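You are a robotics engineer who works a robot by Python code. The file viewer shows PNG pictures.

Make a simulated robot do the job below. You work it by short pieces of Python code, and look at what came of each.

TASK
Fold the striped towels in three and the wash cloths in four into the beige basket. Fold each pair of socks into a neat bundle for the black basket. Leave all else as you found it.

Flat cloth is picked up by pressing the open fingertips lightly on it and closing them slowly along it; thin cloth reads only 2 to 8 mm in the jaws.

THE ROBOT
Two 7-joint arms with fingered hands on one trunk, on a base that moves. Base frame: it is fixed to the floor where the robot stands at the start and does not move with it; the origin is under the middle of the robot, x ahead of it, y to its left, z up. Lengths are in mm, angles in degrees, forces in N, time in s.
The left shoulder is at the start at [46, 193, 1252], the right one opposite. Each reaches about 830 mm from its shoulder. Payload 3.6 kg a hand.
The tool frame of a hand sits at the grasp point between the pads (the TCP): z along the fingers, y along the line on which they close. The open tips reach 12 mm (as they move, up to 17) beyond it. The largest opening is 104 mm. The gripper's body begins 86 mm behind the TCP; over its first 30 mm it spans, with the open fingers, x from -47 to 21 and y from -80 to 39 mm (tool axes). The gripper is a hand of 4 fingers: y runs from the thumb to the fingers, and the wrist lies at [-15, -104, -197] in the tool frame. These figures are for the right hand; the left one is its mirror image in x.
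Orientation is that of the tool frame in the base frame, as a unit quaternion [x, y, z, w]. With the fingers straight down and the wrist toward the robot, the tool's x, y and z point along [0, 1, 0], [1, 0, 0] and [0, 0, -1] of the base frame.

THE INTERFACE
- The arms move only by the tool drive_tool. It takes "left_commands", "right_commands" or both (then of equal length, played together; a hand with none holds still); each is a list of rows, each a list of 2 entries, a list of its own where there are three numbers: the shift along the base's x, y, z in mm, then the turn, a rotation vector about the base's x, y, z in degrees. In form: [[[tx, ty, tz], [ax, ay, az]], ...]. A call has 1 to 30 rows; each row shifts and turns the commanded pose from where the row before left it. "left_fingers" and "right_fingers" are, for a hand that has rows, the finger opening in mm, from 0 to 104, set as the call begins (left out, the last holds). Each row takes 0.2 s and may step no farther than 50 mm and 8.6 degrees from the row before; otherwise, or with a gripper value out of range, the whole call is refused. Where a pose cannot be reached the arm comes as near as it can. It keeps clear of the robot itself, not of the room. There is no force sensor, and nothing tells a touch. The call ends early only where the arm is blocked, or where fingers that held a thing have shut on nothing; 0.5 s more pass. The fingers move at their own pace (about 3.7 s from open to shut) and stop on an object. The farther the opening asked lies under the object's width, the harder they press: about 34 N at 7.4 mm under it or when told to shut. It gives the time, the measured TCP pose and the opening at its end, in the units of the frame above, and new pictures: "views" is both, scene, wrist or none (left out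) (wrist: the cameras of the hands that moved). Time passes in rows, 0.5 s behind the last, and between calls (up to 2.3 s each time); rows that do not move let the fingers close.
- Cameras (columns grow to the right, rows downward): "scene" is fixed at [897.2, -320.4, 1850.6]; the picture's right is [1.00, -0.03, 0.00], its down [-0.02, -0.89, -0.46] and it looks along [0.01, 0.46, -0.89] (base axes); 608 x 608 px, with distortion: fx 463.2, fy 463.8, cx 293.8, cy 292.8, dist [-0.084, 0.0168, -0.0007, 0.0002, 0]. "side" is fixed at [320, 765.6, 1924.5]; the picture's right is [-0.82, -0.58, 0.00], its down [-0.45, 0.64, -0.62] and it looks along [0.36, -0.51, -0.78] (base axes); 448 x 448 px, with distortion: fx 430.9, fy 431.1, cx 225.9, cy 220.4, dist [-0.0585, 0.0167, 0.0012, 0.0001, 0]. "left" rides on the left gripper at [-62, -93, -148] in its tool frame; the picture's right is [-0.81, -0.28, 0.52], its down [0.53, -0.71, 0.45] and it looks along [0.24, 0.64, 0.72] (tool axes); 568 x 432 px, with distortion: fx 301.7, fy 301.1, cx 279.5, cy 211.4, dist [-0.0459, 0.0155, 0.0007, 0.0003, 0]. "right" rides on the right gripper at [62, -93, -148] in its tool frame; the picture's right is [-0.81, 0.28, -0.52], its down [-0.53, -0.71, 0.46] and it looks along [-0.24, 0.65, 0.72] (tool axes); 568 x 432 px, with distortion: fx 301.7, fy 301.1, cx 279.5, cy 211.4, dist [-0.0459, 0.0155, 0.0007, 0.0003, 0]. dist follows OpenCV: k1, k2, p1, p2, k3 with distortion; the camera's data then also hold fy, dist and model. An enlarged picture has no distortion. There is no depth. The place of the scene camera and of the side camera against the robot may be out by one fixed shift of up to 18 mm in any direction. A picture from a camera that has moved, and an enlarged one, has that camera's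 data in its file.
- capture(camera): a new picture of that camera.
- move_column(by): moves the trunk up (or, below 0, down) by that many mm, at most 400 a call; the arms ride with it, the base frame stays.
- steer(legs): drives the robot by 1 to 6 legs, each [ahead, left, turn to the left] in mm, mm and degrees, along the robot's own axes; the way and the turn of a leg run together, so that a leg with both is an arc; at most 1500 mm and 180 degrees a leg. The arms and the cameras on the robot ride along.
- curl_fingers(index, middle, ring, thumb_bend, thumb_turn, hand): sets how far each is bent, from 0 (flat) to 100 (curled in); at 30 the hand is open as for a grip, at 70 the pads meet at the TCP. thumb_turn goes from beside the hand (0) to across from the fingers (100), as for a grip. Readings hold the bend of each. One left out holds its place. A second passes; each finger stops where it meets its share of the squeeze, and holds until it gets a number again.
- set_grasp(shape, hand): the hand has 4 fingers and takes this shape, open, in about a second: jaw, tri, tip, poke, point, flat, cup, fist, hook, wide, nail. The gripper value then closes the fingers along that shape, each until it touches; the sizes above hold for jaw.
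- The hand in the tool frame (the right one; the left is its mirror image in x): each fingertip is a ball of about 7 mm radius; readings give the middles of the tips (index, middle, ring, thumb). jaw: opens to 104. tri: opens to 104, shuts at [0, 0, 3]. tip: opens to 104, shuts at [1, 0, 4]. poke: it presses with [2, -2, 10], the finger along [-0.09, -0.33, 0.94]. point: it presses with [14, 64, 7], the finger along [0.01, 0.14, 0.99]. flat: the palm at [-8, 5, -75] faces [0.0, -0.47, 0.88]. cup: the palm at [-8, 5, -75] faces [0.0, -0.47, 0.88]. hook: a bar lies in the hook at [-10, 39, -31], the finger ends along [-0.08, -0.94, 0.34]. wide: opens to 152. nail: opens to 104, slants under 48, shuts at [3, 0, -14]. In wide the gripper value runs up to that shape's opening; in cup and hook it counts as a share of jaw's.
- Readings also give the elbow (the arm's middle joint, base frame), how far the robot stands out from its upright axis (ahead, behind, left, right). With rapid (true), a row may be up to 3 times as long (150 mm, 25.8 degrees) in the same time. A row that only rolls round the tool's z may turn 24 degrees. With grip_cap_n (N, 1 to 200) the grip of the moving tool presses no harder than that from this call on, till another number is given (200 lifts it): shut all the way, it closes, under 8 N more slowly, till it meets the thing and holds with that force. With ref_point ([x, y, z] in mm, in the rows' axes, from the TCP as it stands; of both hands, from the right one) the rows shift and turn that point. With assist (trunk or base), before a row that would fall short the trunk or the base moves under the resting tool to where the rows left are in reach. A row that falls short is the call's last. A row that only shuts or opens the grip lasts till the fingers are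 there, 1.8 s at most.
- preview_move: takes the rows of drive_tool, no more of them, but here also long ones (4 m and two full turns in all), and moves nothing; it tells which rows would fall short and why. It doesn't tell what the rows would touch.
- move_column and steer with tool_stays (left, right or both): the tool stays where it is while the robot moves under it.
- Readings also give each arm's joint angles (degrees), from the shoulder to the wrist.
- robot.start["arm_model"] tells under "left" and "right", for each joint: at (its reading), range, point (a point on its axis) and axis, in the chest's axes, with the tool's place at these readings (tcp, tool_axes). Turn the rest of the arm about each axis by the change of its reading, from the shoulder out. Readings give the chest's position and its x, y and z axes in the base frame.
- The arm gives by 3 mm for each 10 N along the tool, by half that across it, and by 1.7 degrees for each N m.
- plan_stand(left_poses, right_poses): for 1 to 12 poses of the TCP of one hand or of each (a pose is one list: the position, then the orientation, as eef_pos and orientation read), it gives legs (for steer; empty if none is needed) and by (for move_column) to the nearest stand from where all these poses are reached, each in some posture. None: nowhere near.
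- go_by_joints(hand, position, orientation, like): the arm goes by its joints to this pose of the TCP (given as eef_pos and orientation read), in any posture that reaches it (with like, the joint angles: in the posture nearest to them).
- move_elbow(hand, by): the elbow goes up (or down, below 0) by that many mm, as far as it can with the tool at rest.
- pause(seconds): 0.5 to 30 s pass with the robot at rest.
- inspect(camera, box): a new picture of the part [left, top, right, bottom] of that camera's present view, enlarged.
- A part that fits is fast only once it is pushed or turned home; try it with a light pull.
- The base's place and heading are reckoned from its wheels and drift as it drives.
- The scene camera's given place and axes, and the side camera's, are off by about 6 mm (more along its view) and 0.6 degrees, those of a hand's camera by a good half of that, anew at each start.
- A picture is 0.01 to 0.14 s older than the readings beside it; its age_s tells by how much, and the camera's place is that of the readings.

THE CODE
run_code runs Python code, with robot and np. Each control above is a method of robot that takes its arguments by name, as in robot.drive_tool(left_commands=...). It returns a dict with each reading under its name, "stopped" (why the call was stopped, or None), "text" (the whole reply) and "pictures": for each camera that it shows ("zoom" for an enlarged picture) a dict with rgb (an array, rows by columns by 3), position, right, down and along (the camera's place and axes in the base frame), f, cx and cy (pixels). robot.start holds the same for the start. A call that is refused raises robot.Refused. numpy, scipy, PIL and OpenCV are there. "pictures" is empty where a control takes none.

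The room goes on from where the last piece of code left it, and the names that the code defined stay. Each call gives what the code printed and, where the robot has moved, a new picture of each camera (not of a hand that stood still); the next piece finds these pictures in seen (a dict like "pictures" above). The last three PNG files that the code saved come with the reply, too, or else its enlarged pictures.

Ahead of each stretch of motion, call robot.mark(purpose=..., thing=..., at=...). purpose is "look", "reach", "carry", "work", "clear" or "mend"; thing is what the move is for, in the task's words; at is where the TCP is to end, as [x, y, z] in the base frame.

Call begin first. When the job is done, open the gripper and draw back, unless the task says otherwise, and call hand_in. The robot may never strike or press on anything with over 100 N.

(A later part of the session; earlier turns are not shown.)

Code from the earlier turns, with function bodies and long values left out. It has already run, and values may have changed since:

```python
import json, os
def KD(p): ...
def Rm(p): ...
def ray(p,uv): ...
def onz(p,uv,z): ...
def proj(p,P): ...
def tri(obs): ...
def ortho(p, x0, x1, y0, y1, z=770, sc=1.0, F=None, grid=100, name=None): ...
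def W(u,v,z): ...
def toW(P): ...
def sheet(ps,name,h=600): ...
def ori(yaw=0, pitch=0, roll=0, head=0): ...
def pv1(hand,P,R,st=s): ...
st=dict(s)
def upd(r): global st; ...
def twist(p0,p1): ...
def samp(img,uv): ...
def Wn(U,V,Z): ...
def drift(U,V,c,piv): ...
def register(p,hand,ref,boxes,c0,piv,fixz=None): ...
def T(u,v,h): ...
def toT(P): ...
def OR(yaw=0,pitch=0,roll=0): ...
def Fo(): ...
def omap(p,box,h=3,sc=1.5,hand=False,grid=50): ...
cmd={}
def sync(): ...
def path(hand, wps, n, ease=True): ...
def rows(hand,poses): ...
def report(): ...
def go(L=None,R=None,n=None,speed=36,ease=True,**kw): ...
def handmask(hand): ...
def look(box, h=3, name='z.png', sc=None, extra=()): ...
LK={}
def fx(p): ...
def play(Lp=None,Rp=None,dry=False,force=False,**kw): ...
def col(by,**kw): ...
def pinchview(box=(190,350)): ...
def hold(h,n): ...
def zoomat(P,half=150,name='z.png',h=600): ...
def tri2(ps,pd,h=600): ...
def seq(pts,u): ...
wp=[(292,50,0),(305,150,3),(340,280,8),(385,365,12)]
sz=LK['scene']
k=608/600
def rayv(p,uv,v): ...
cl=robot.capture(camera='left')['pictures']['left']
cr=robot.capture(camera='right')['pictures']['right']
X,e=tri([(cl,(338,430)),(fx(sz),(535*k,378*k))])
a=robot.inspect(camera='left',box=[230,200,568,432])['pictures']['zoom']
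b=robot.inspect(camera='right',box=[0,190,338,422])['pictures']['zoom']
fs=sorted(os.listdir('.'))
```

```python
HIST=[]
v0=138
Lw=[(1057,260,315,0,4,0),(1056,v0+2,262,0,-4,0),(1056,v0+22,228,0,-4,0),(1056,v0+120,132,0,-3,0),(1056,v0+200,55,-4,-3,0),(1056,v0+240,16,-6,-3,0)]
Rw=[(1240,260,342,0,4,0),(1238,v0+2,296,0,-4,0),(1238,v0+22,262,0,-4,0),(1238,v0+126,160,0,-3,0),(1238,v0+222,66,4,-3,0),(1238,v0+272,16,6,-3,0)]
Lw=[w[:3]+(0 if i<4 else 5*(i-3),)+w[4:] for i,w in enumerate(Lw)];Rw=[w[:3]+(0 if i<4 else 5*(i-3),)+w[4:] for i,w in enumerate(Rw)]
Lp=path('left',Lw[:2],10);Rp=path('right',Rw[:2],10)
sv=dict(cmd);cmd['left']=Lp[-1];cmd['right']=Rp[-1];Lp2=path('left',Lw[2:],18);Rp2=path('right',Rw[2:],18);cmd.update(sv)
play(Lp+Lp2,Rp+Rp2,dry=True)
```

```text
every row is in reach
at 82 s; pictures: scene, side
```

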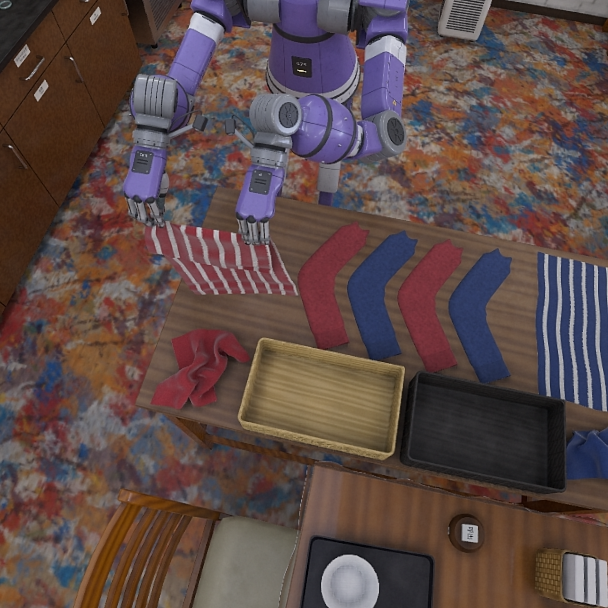

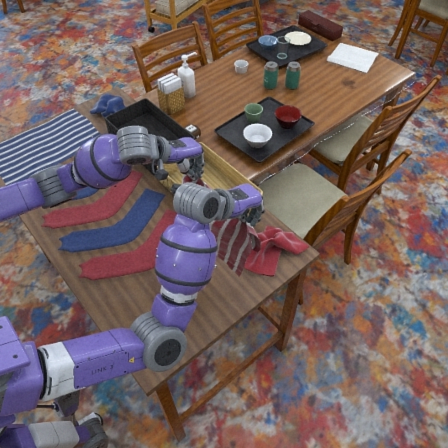

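```python
robot.mark(purpose='mend',thing='red striped towel, lay down square for a new pinch',at=T(1238,410,16).tolist())
Lp=path('left',Lw[:2],13);Rp=path('right',Rw[:2],13)
r=play(Lp,Rp,views='scene');HIST.append(r['pictures'])
r=play(Lp2,Rp2)
look((960,1340,60,500));pinchview()
```

```text
left T [1056.5  140.   263.9] err [0.5 0.  1.9] rot [-0.1  0.3  0.3] w 0.0 tips h [251.8, 254.6, 257.0, 254.0]
right T [1238.7  140.4  297.1] err [0.7 0.4 1.1] rot [-0.1  0.   0.2] w 0.0 tips h [285.8, 285.2, 290.3, 287.2]
left T [1056.7  378.5   17.8] err [0.7 0.5 1.8] rot [-0.1  0.3  0.1] w 0.0 tips h [5.8, 8.4, 10.9, 7.8]
right T [1237.9  410.3   17.1] err [-0.1  0.3  1.1] rot [-0.3  0.   0.1] w 0.0 tips h [5.9, 5.2, 10.2, 7.2]
at 90 s; pictures: scene, right, left, side, z.png, z1.png
```

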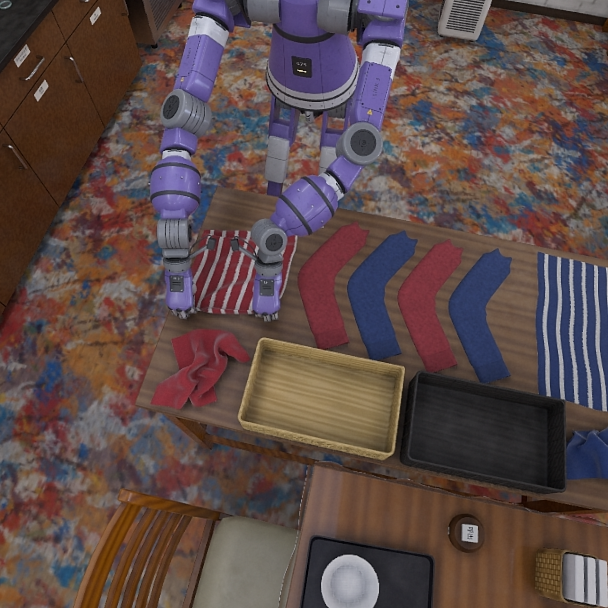

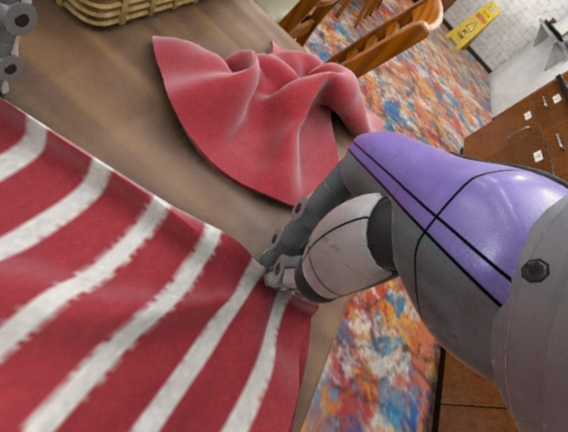

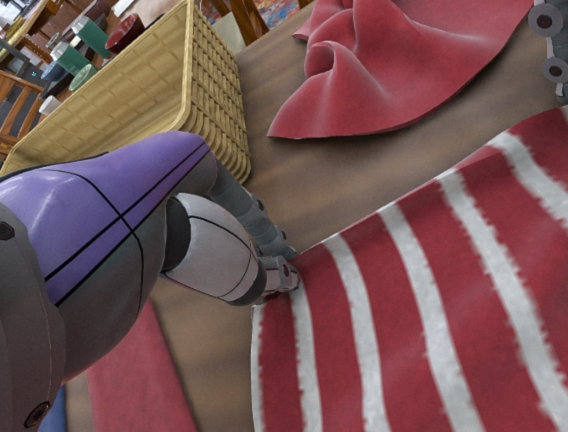

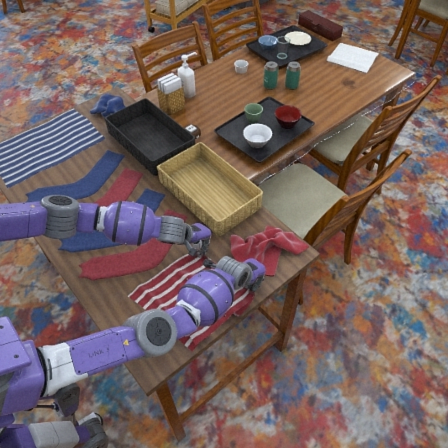

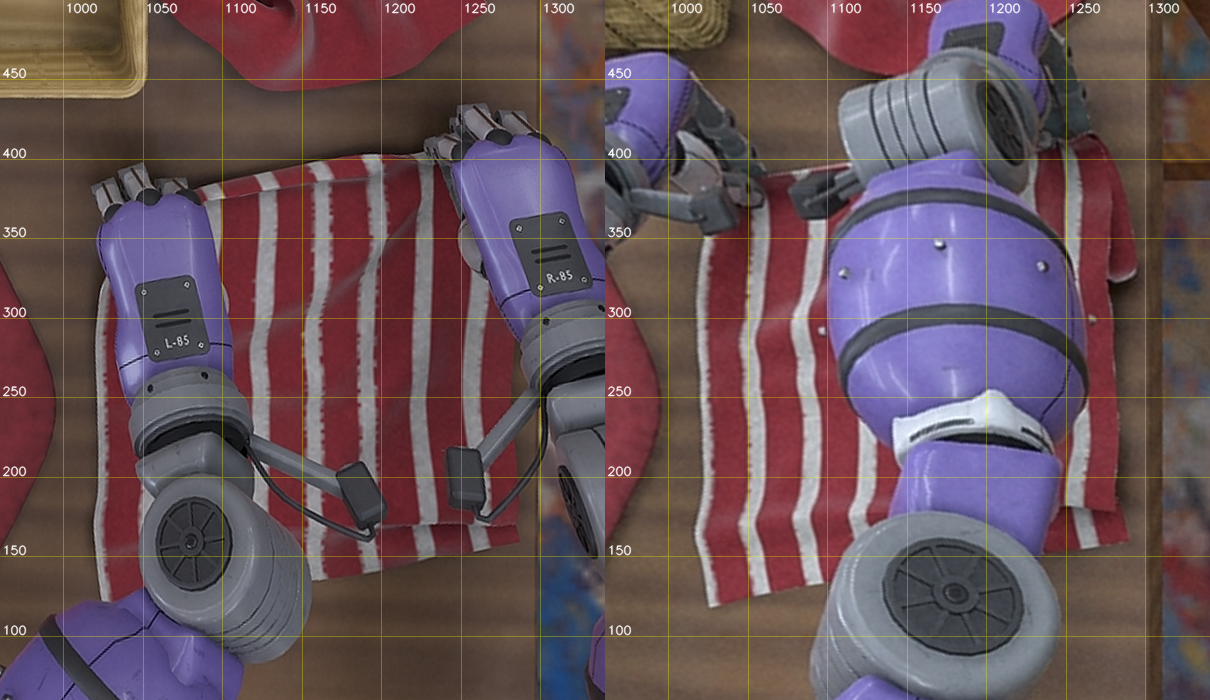

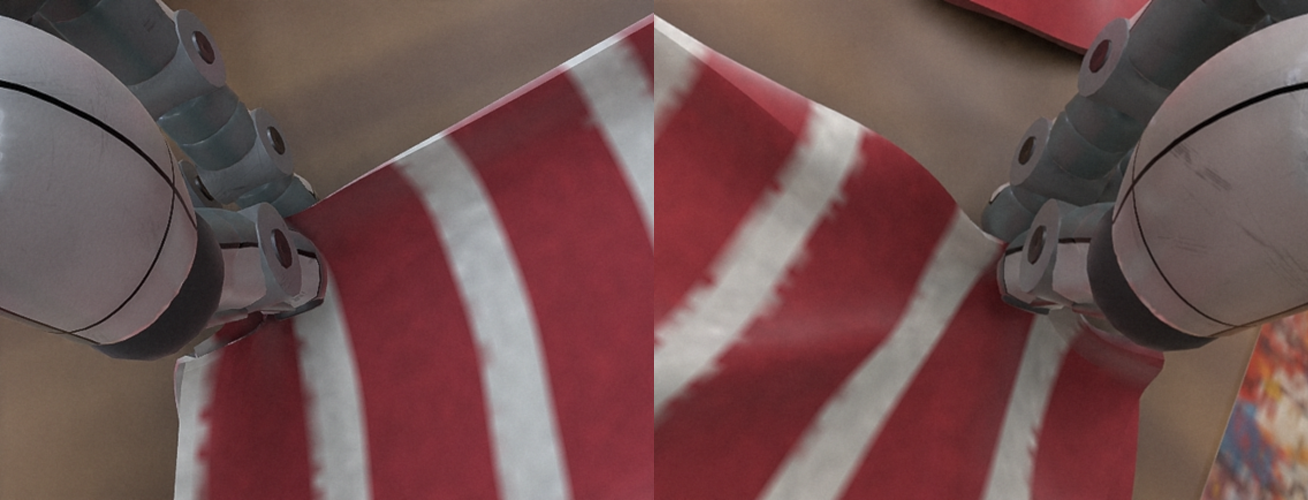

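```python
robot.mark(purpose='mend',thing='red striped towel, near third line',at=T(1242,265,12).tolist())
Lp=path('left',[(1056,380,19,10,-3,0)],2);Rp=path('right',[(1238,412,19,10,-3,0)],2)
sv=dict(cmd);cmd['left']=Lp[-1];cmd['right']=Rp[-1]
Lp+=path('left',[(1056,382,55,8,-2,0),(1057,350,90,4,0,0),(1058,268,90,0,0,0)],10);Rp+=path('right',[(1238,412,55,8,-2,0),(1240,370,90,4,0,0),(1242,270,90,0,0,0)],10);cmd.update(sv)
r=play(Lp,Rp,lf=68,rf=68)
look((960,1340,60,500),extra=('left','right'),sc=1.2)
```

```text
left T [1058.2  267.5   91.5] err [ 0.2 -0.5  1.5] rot [0.  0.3 0.3] w 67.6 tips h [81.2, 80.9, 84.7, 81.1]
right T [1243.1  270.4   90.9] err [1.1 0.4 0.9] rot [-0.3  0.4  0.2] w 68.7 tips h [80.4, 79.9, 84.1, 81.3]
at 93 s; pictures: scene, right, left, side, z.png
```

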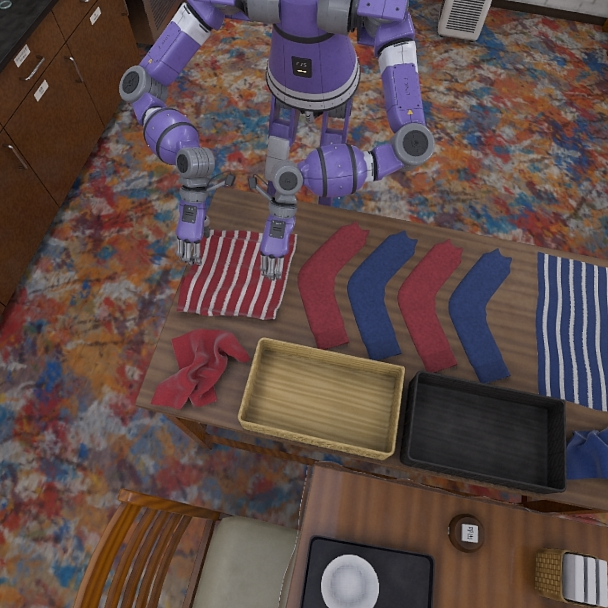

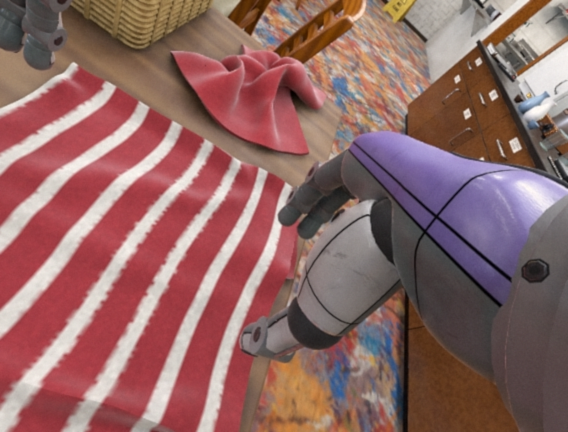

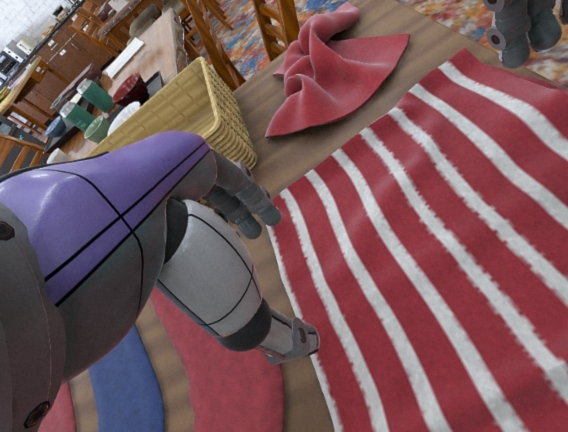

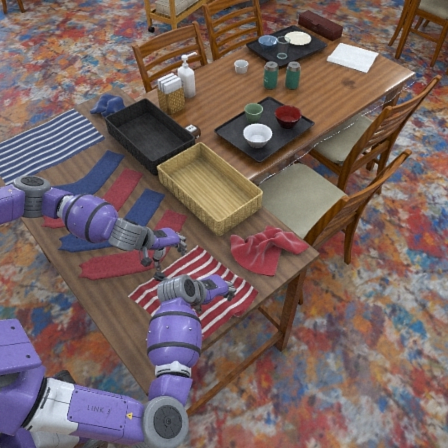

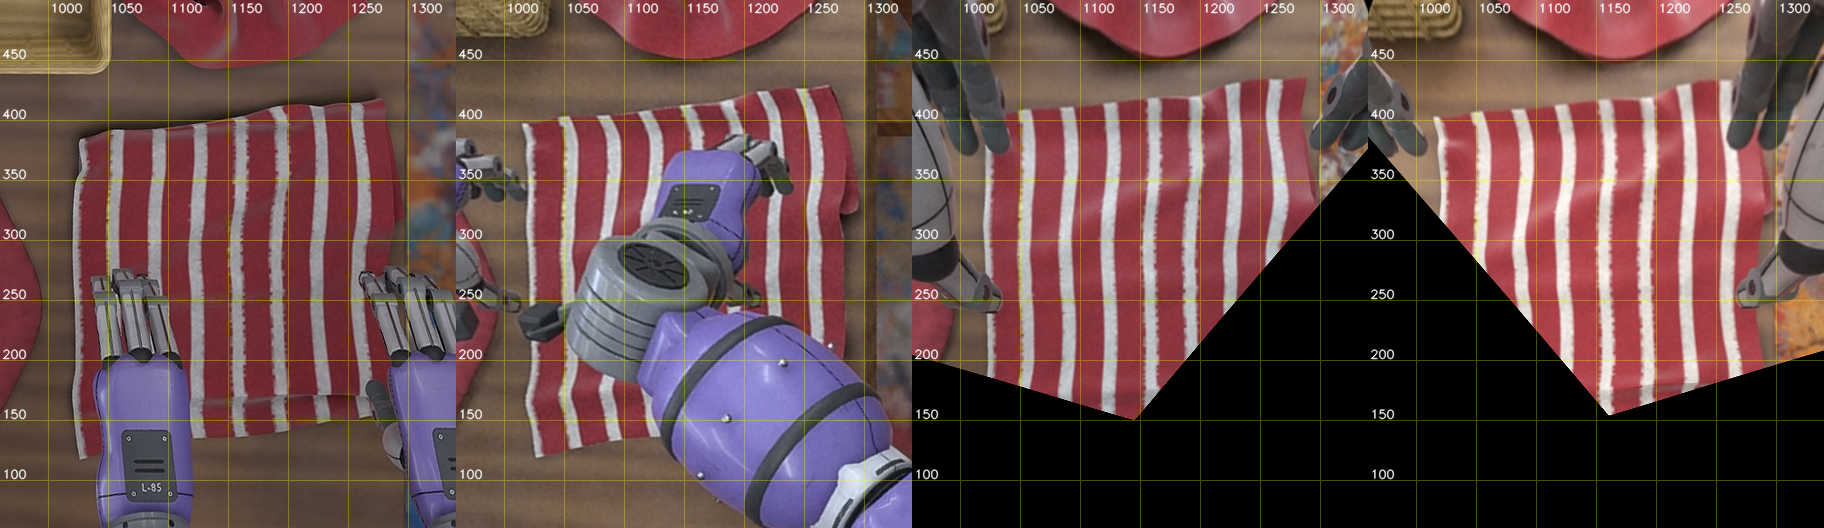

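```python
r=go([(1059,249,40,0,0,0),(1059,248,10.3,0,0,0)],[(1243,254,40,0,0,0),(1243,253,10.3,0,0,0)],n=6)
robot.mark(purpose='work',thing='red striped towel, fold in three',at=T(1242,330,200).tolist())
Lp=[(T(1059,248+28*min(1,k/13),10),OR()) for k in range(1,16)];Rp=[(T(1243,253+28*min(1,k/13),10),OR()) for k in range(1,16)]
r=play(Lp,Rp,lf=0,rf=0)
look((960,1340,60,500),extra=('left','right'),sc=1.2);pinchview()
```

```text
left T [1059.5  248.6   12.7] err [0.5 0.6 2.4] rot [0.  0.3 0.3] w 67.3 tips h [2.4, 2.1, 5.9, 2.3]
right T [1243.5  253.3   11.3] err [0.5 0.3 1. ] rot [-0.2  0.4 -0.2] w 69.0 tips h [0.8, 0.2, 4.4, 1.6]
left T [1059.5  275.9   12.4] err [ 0.5 -0.1  2.4] rot [0.1 0.3 0.3] w 0.0 tips h [1.9, 2.8, 5.0, 4.7]
right T [1244.1  282.2   11.7] err [1.1 1.2 1.7] rot [-0.3  0.4 -0.3] w 0.0 tips h [0.7, 2.0, 4.6, 2.3]
at 99 s; pictures: scene, right, left, side, z.png, z1.png
```

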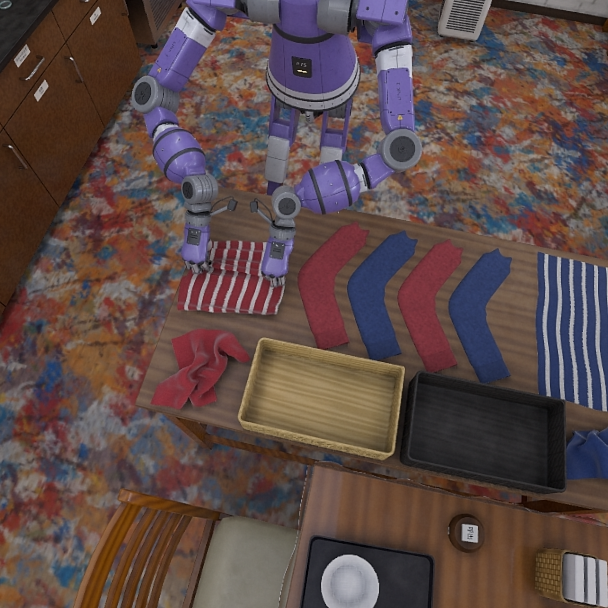

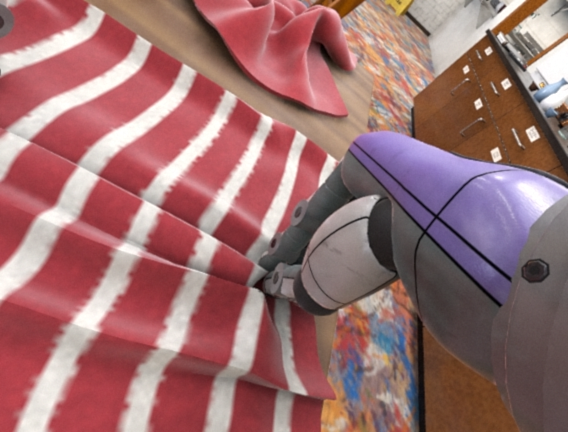

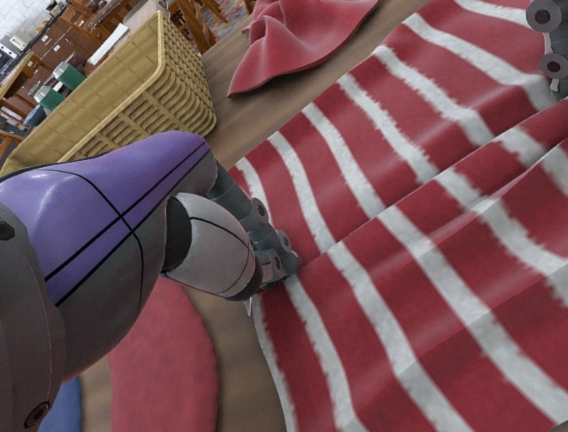

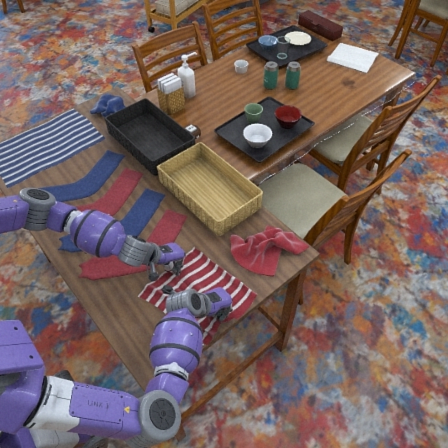

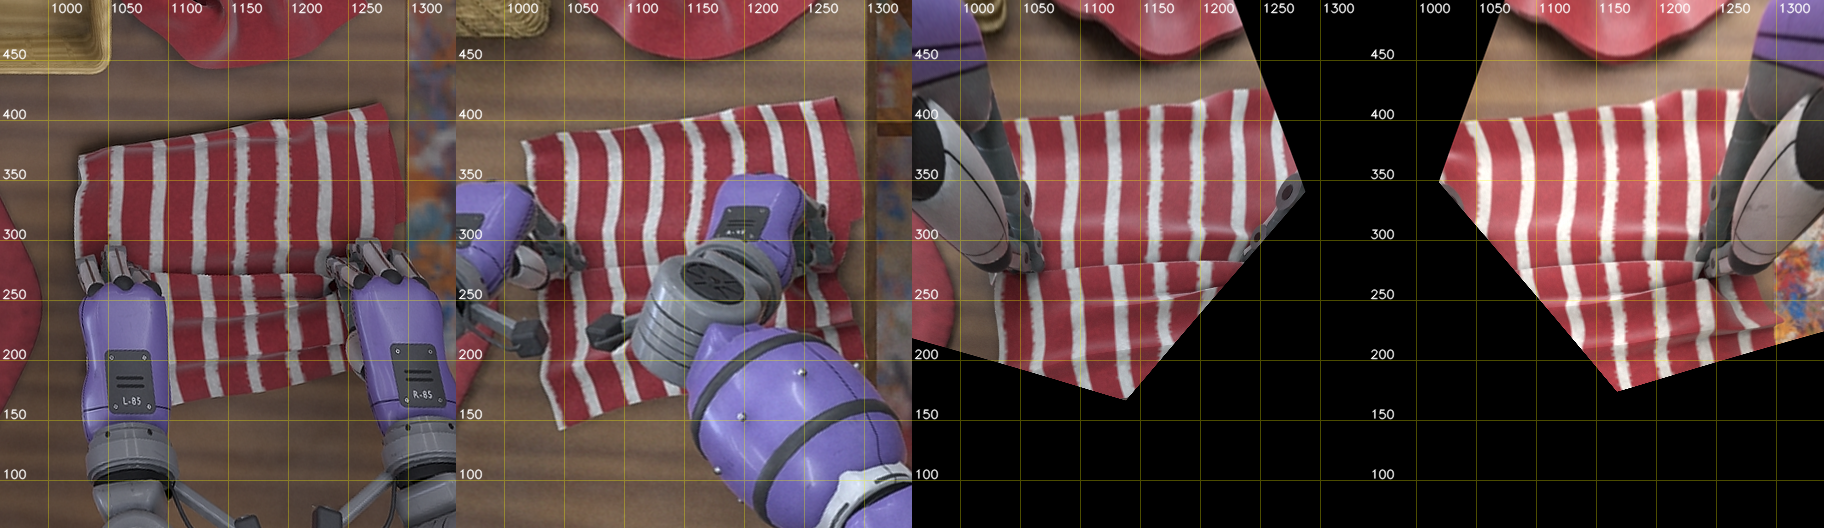

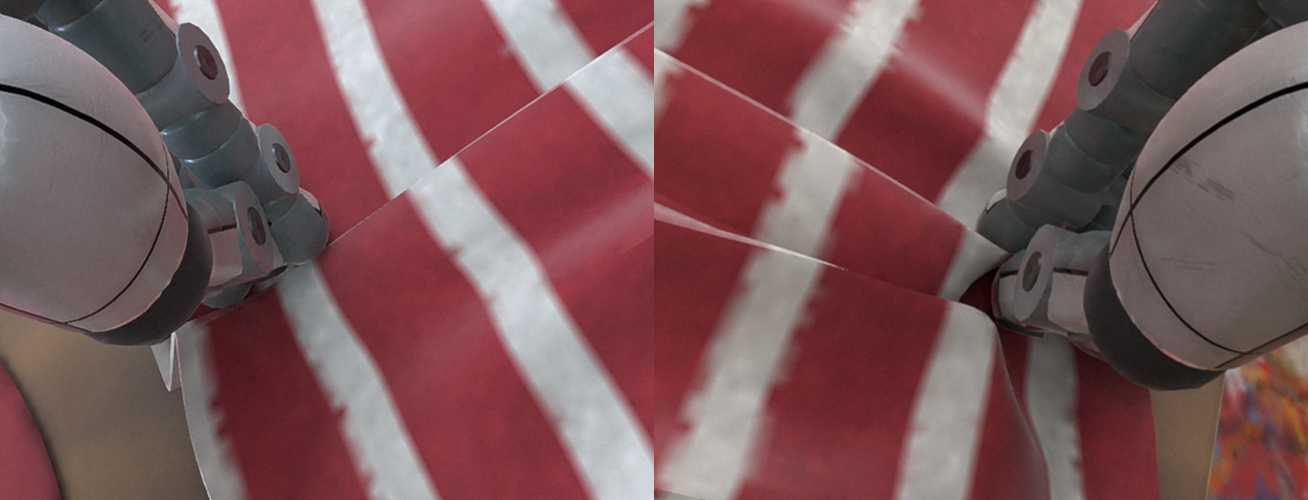

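```python
robot.mark(purpose='mend',thing='red striped towel, near edge',at=T(1250,215,12).tolist())
r=go([(1059,276,40,0,0,0),(1062,240,70,0,0,0),(1066,180,70,0,0,0)],[(1243,281,40,0,0,0),(1246,255,70,0,0,0),(1250,215,70,0,0,0)],n=9,lf=41,rf=41)
look((980,1330,80,440),extra=('left','right'),sc=1.35)
```

```text
left T [1065.6  179.6   71. ] err [-0.4 -0.4  1. ] rot [0.1 0.3 0.4] w 39.7 tips h [60.1, 60.2, 64.0, 61.1]
right T [1250.4  215.4   70.8] err [0.4 0.4 0.8] rot [-0.2  0.4 -0.3] w 41.8 tips h [59.3, 60.0, 64.4, 60.9]
at 101 s; pictures: scene, right, left, side, z.png
```

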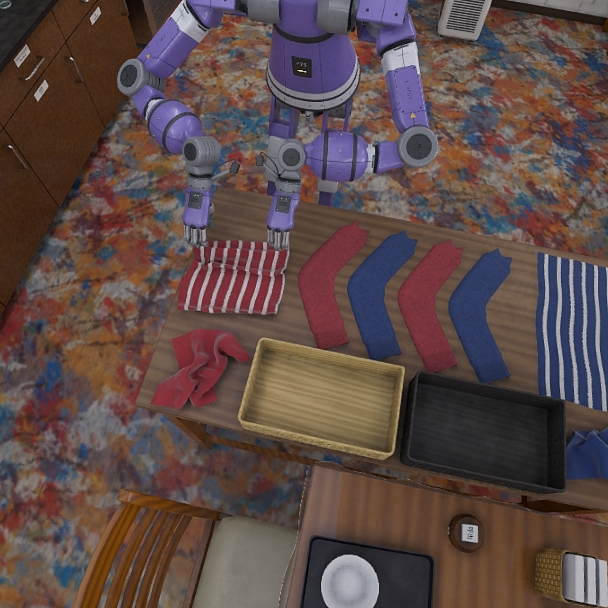

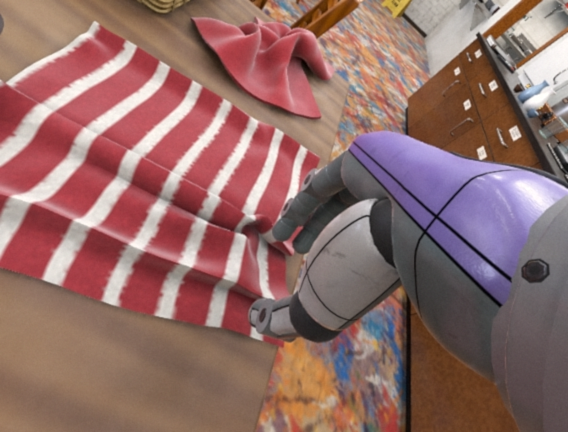

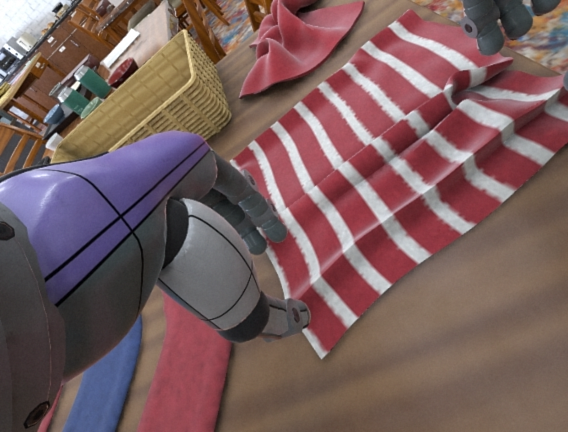

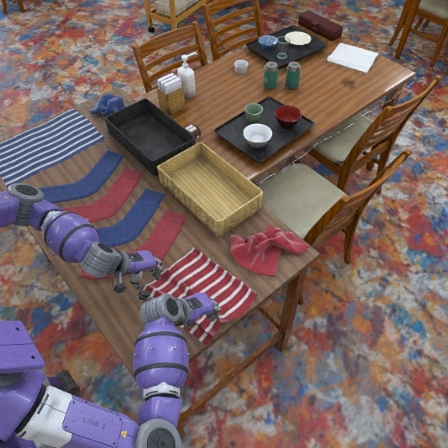

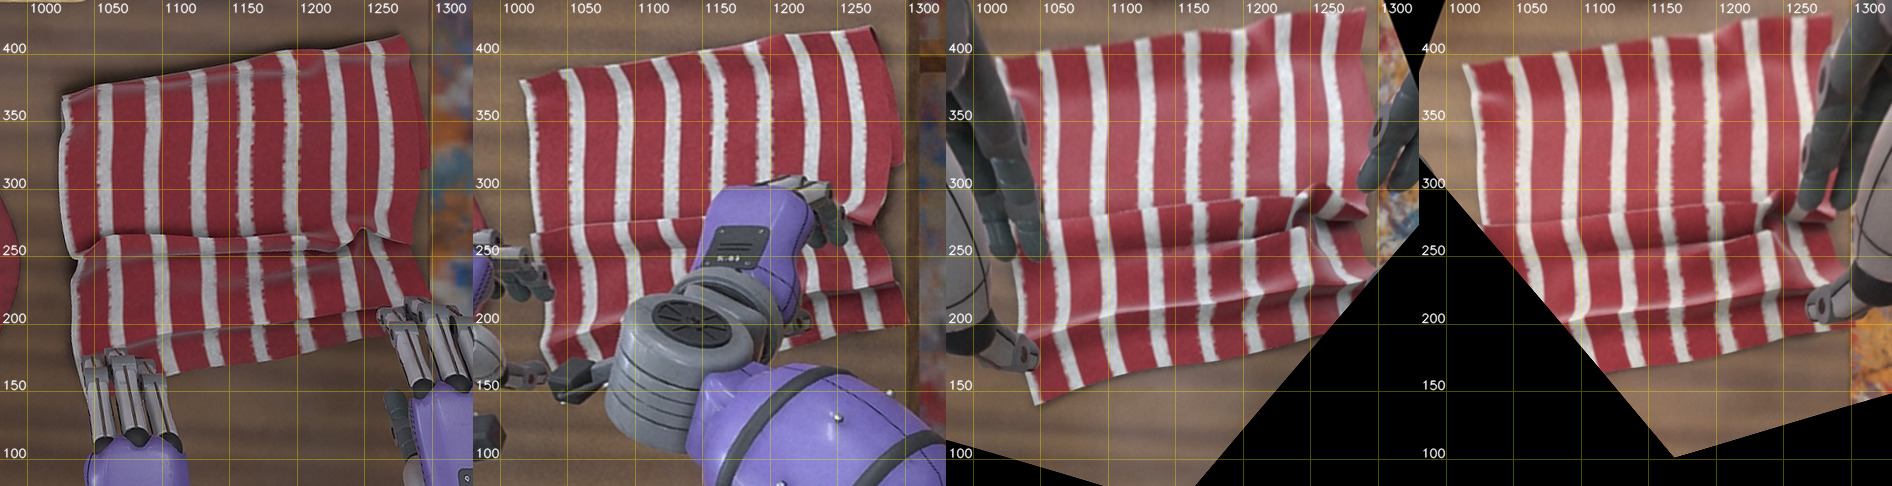

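```python
r=go([(1075,193,36,8,0,0),(1076,195,10.3,9,0,0)],[(1256,219,36,11,0,0),(1256,219,10.3,12,0,0)],n=6,lf=40,rf=34)
robot.mark(purpose='work',thing='red striped towel, fold in three',at=T(1245,380,470).tolist())
Lp=[(T(1076-1.0*min(1,k/7),195+7*min(1,k/7),10),OR(9)) for k in range(1,10)];Rp=[(T(1256-1.0*min(1,k/7),219+5*min(1,k/7),10),OR(12)) for k in range(1,10)]
r=play(Lp,Rp,lf=0,rf=0)
pinchview();print(st['left_fingertips'],st['right_fingertips'],st['left_bend'],st['right_bend'])
```

```text
left T [1076.6  194.7   12.2] err [ 0.6 -0.3  1.9] rot [-0.2  0.2 -0.1] w 39.7 tips h [1.4, 1.6, 5.4, 1.7]
right T [1256.4  219.3   12.1] err [0.4 0.3 1.8] rot [-0.1  0.2 -0.2] w 31.9 tips h [0.8, 1.0, 5.0, 2.2]
left T [1075.8  201.5   13.5] err [ 0.8 -0.5  3.5] rot [-0.2  0.5 -0.1] w 0.0 tips h [1.7, 3.0, 5.3, 3.6]
right T [1254.6  226.2   15.4] err [-0.4  2.2  5.4] rot [-0.6  0.2 -0.2] w 0.0 tips h [3.9, 4.6, 8.6, 5.9]
[[-5.8, 3.7, 4.9], [12.8, 2.8, 3.4], [27.5, 0.2, 1.0], [-0.1, -8.1, 2.9]] [[7.2, 5.1, 4.5], [-11.6, 1.0, 3.9], [-27.1, -0.2, -0.1], [-0.6, -6.4, 2.4]] [69.0, 71.0, 72.0, 70.0, 100.0] [70.0, 72.0, 72.0, 70.0, 100.0]
at 105 s; pictures: scene, right, left, side, z1.png
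```

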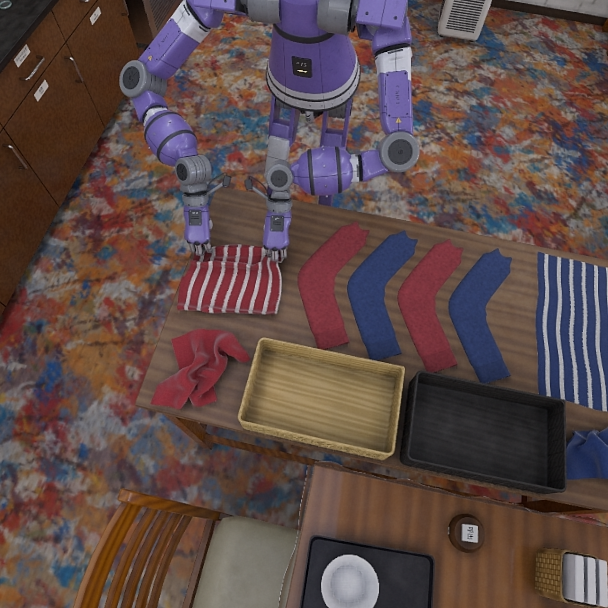

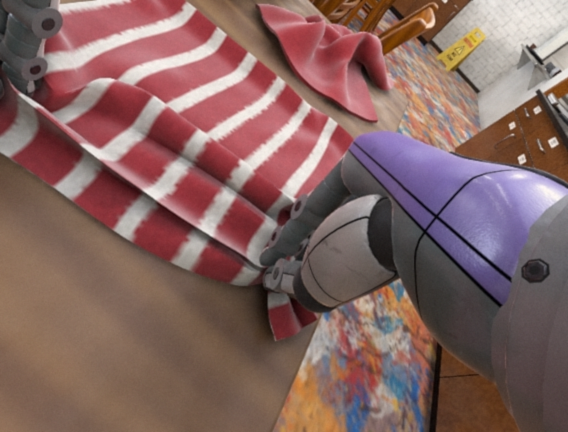

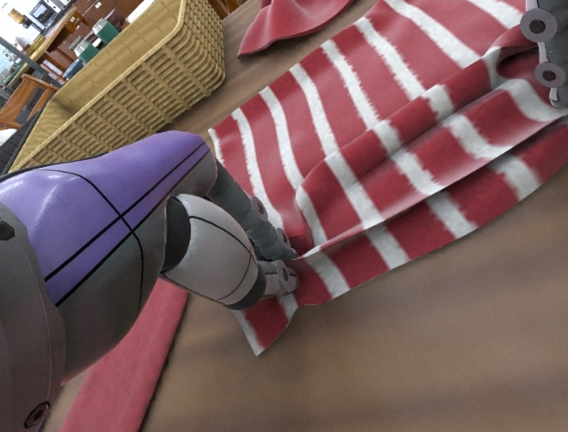

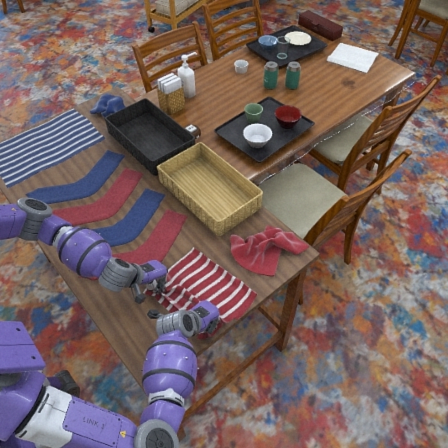

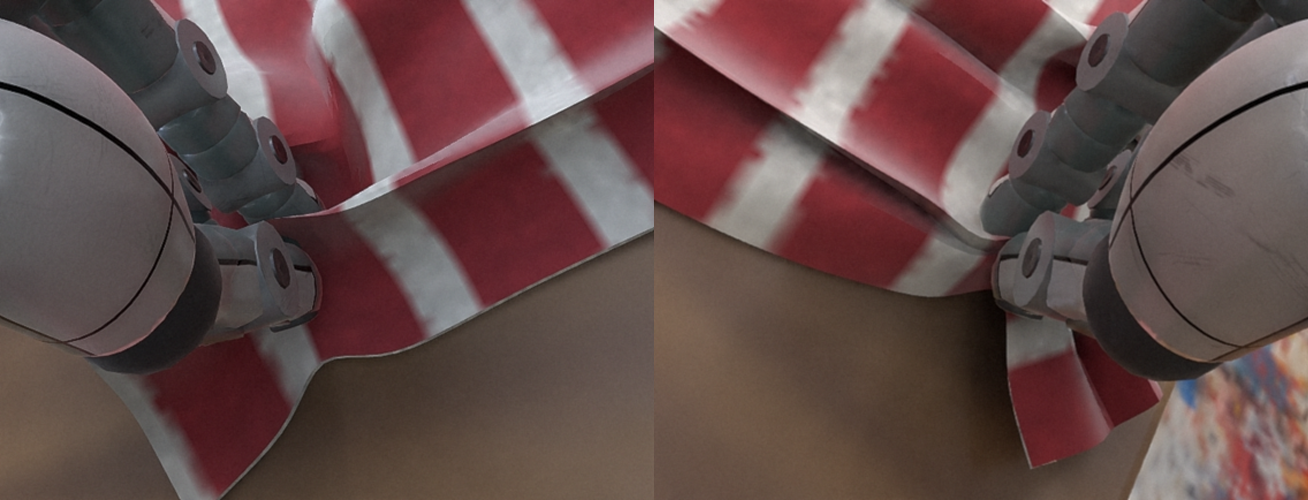

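```python
Lw=[(1073,215,60,7,2,0),(1062,280,200,2,10,0),(1045,350,350,0,20,0),(1000,420,475,0,28,0)]
Rw=[(1254,232,60,9,2,0),(1246,283,200,3,10,0),(1229,350,350,0,20,0),(1184,420,475,0,28,0)]
r=go(Lw,Rw,speed=32);HIST.append(r['pictures'])
zoomat((1092,420,280),270)
```

```text
left T [1000.8  420.3  476.7] err [0.8 0.3 1.7] rot [ 0.   0.3 -0.1] w 0.0 tips h [468.1, 468.3, 469.0, 464.4]
right T [1184.   419.9  476.5] err [-0.  -0.1  1.5] rot [0.1 0.2 0. ] w 0.0 tips h [467.7, 466.6, 469.6, 465.2]
at 111 s; pictures: scene, right, left, side, z.png
```

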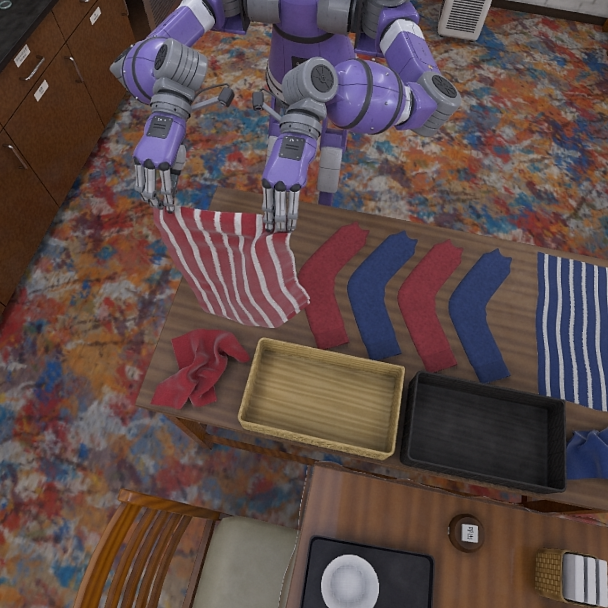

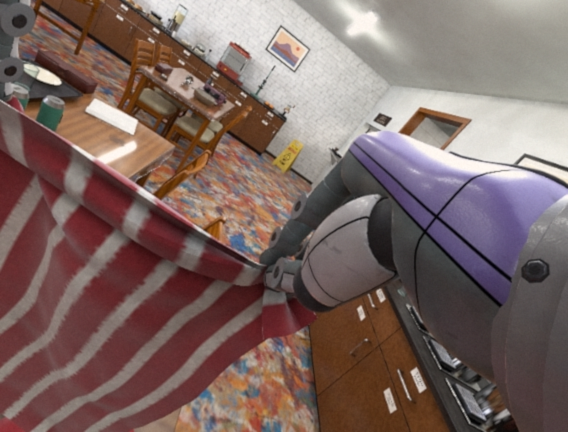

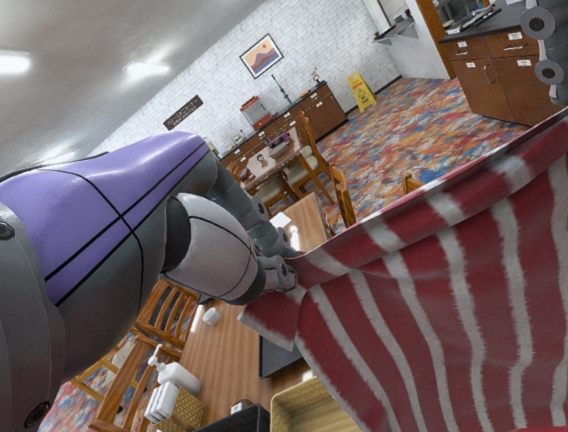

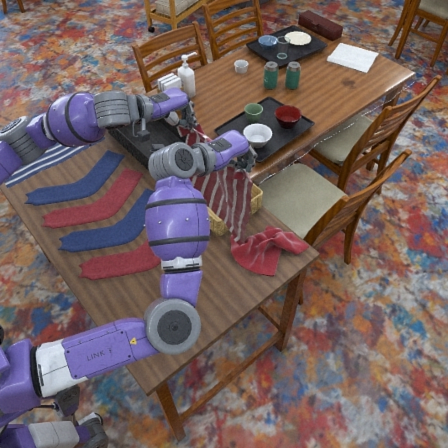

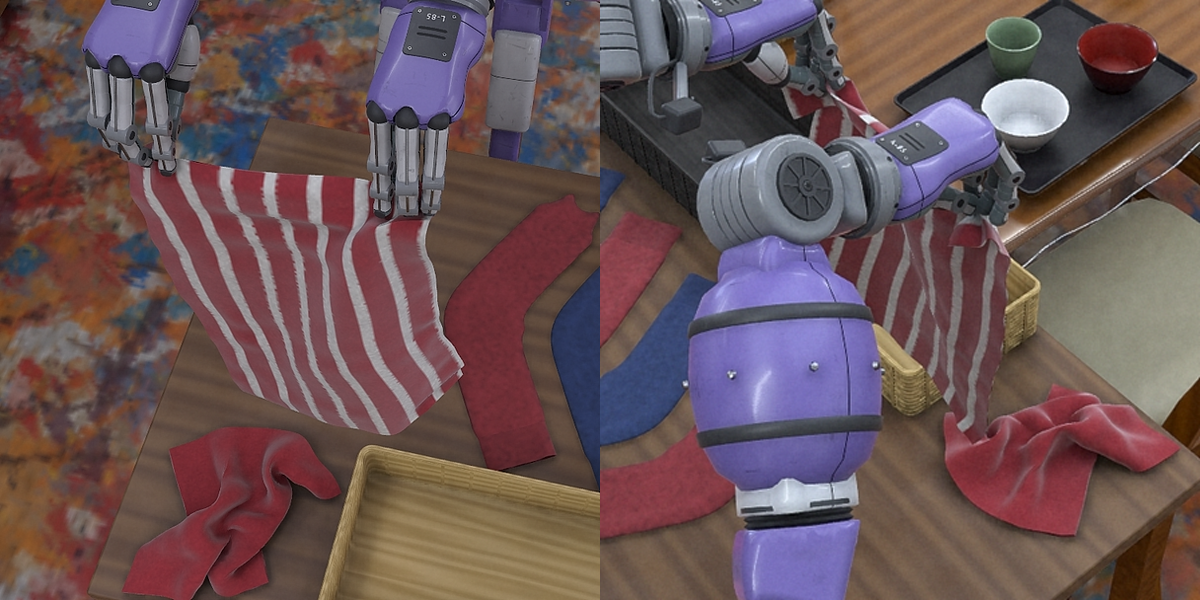

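```python
print('right bottom',tri2((243,390),(972,443)))
sz=LK['scene'];k=608/600
def rayh(p,uv,h):
    o,d=ray(p,uv);a=toT(o);b=toT(o+d*100)-a;return (a+b*(h-a[2])/b[2]).round(1)
for n,uv in (('rb',(243,390)),('s7',(287,407)),('s5',(340,425)),('mid',(385,435)),('s2',(440,396)),('lb',(463,372))):
    print(n,[rayh(fx(sz),np.array(uv)*k,h) for h in (105,120,140)])
a=robot.inspect(camera='scene',box=[190,220,320,350])['pictures']['zoom']
b=robot.inspect(camera='side',box=[170,130,290,250])['pictures']['zoom']
sheet([a,b],'z.png',h=700)
```

```text
right bottom (array([1168.1,  448.3,  116.1]), [4.0, 4.0])
rb [array([1174.4,  446.5,  105. ]), array([1169.8,  452.7,  120. ]), array([1163.7,  460.8,  140. ])]
s7 [array([1122.5,  455.6,  105. ]), array([1118.7,  461.6,  120. ]), array([1113.6,  469.6,  140. ])]
s5 [array([1061.9,  463.5,  105. ]), array([1059. ,  469.4,  120. ]), array([1055.2,  477.2,  140. ])]
mid [array([1012.7,  464.4,  105. ]), array([1010.6,  470.2,  120. ]), array([1007.8,  478. ,  140. ])]
s2 [array([965.8, 407.8, 105. ]), array([964.4, 414.6, 120. ]), array([962.5, 423.5, 140. ])]
lb [array([947.5, 374.5, 105. ]), array([946.4, 381.7, 120. ]), array([944.9, 391.3, 140. ])]
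at 113 s; pictures: z.png
```

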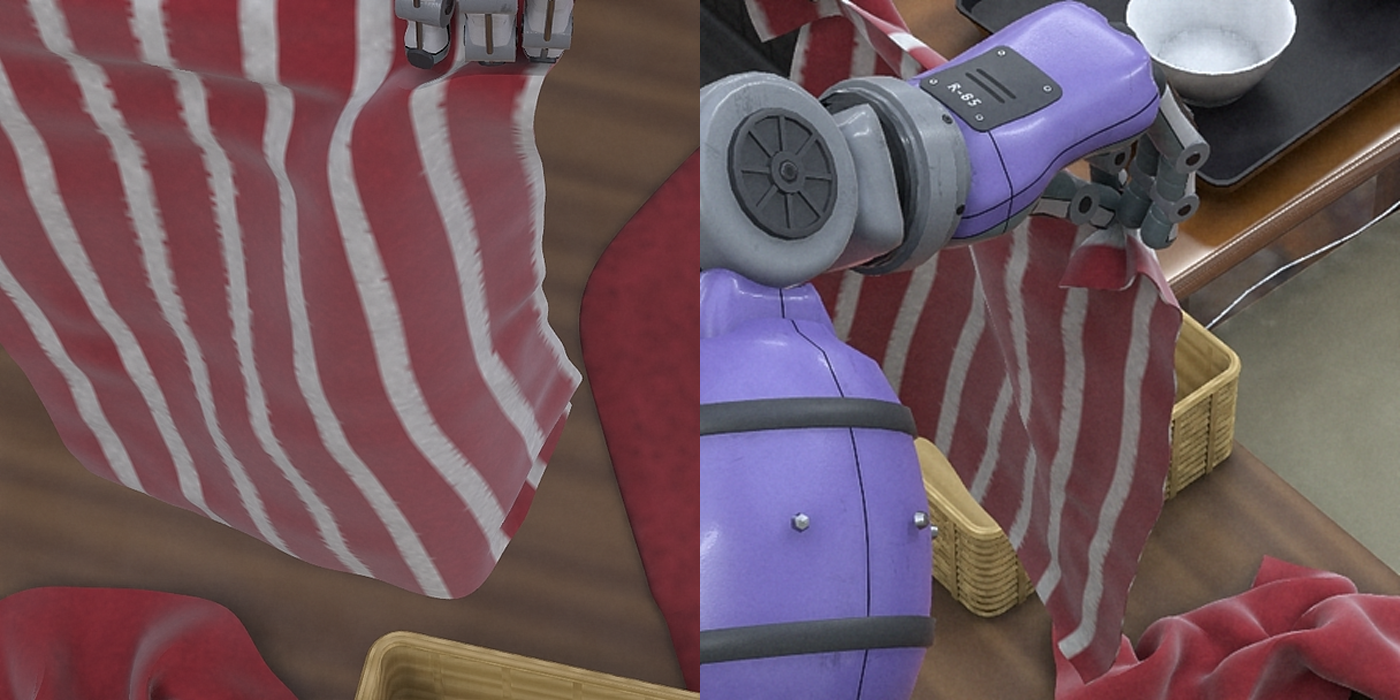

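```python
r=go([(995,420,473,0,28,0)],[(1189,420,477,0,28,0)],n=3)
a=robot.inspect(camera='scene',box=[140,190,320,350])['pictures']['zoom']
b=robot.inspect(camera='side',box=[150,100,300,250])['pictures']['zoom']
sheet([a,b],'z.png',h=700)
```

```text
left T [998.3 419.5 474.9] err [ 3.3 -0.5  1.9] rot [-0.   0.5 -0.4] w 0.0 tips h [466.4, 464.7, 467.1, 462.6]
right T [1186.9  419.8  478.3] err [-2.1 -0.2  1.3] rot [-0.   0.   0.2] w 0.0 tips h [469.6, 468.3, 471.3, 467.0]
at 115 s; pictures: scene, side, z.png
```

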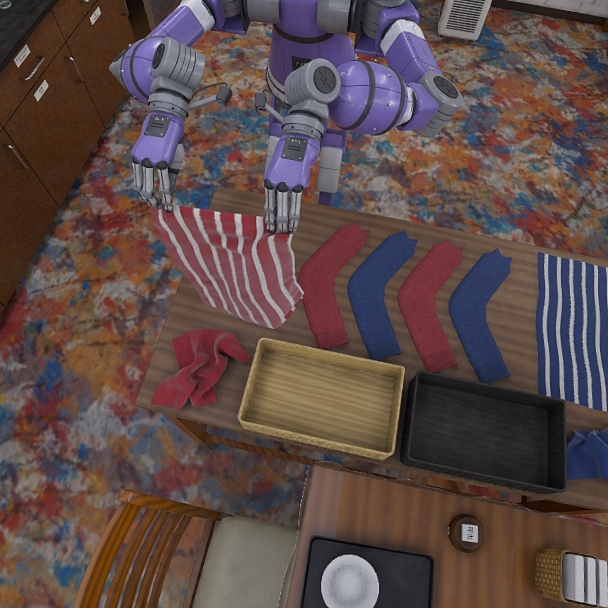

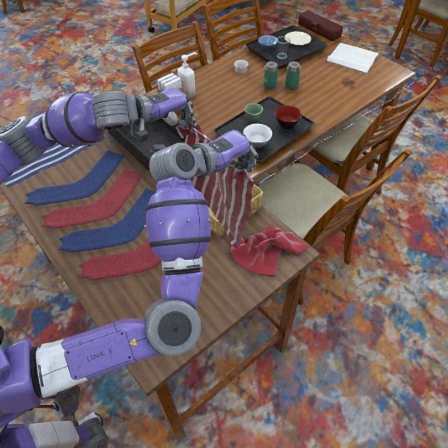

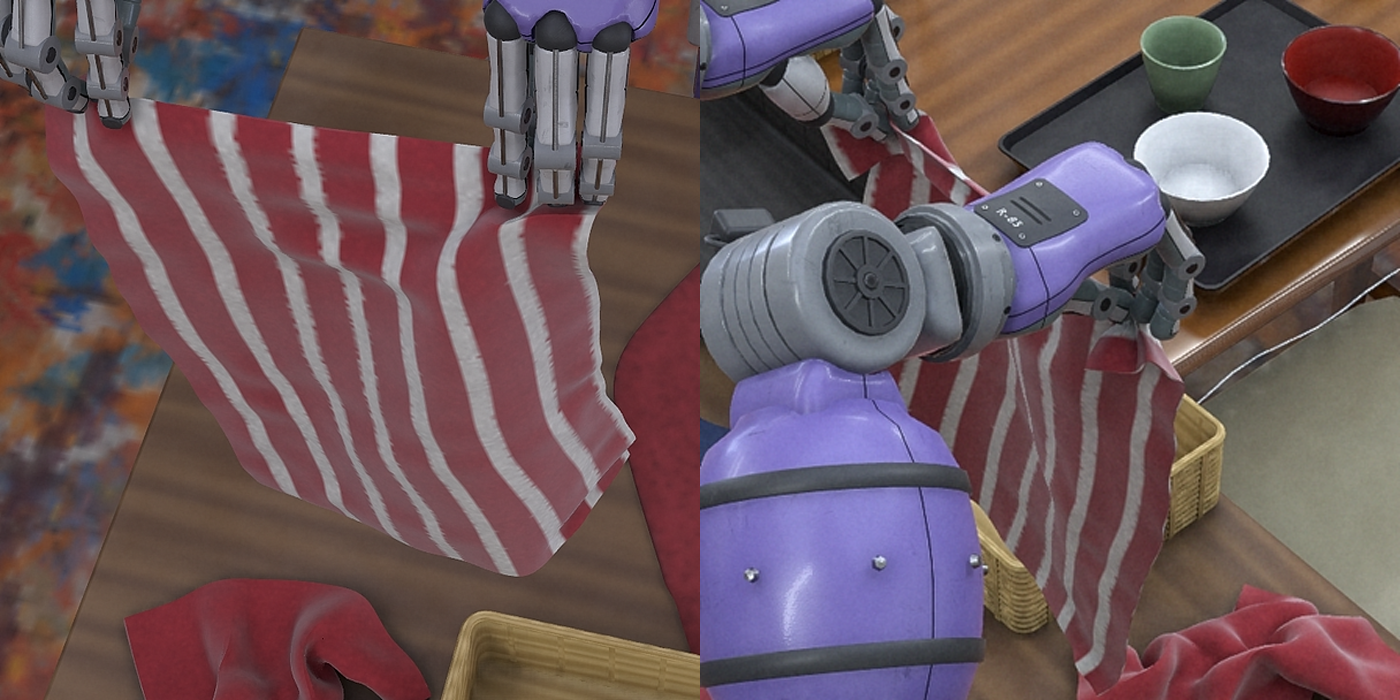

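```python
robot.mark(purpose='work',thing='red striped towel, fold in three',at=T(1235,205,18).tolist())
wp=[(1125,395,420,24),(1142,375,362,20),(1143,320,305,14),(1143,250,248,7),(1143,200,232,2),(1143,150,230,-2)]
r=go([(u-93,v,h,0,p,0) for u,v,h,p in wp],[(u+93,v,h,0,p,0) for u,v,h,p in wp],n=24);HIST.append(r['pictures'])
look((960,1340,60,480),sc=1.5)
```

```text
left T [1050.4  149.7  231.8] err [ 0.4 -0.3  1.8] rot [-0.1  0.4  0.2] w 0.0 tips h [219.8, 221.6, 224.5, 221.7]
right T [1235.9  150.3  231.3] err [-0.1  0.3  1.3] rot [-0.3  0.1 -0.1] w 0.0 tips h [219.0, 220.4, 224.4, 223.4]
at 121 s; pictures: scene, right, left, side, z.png
```

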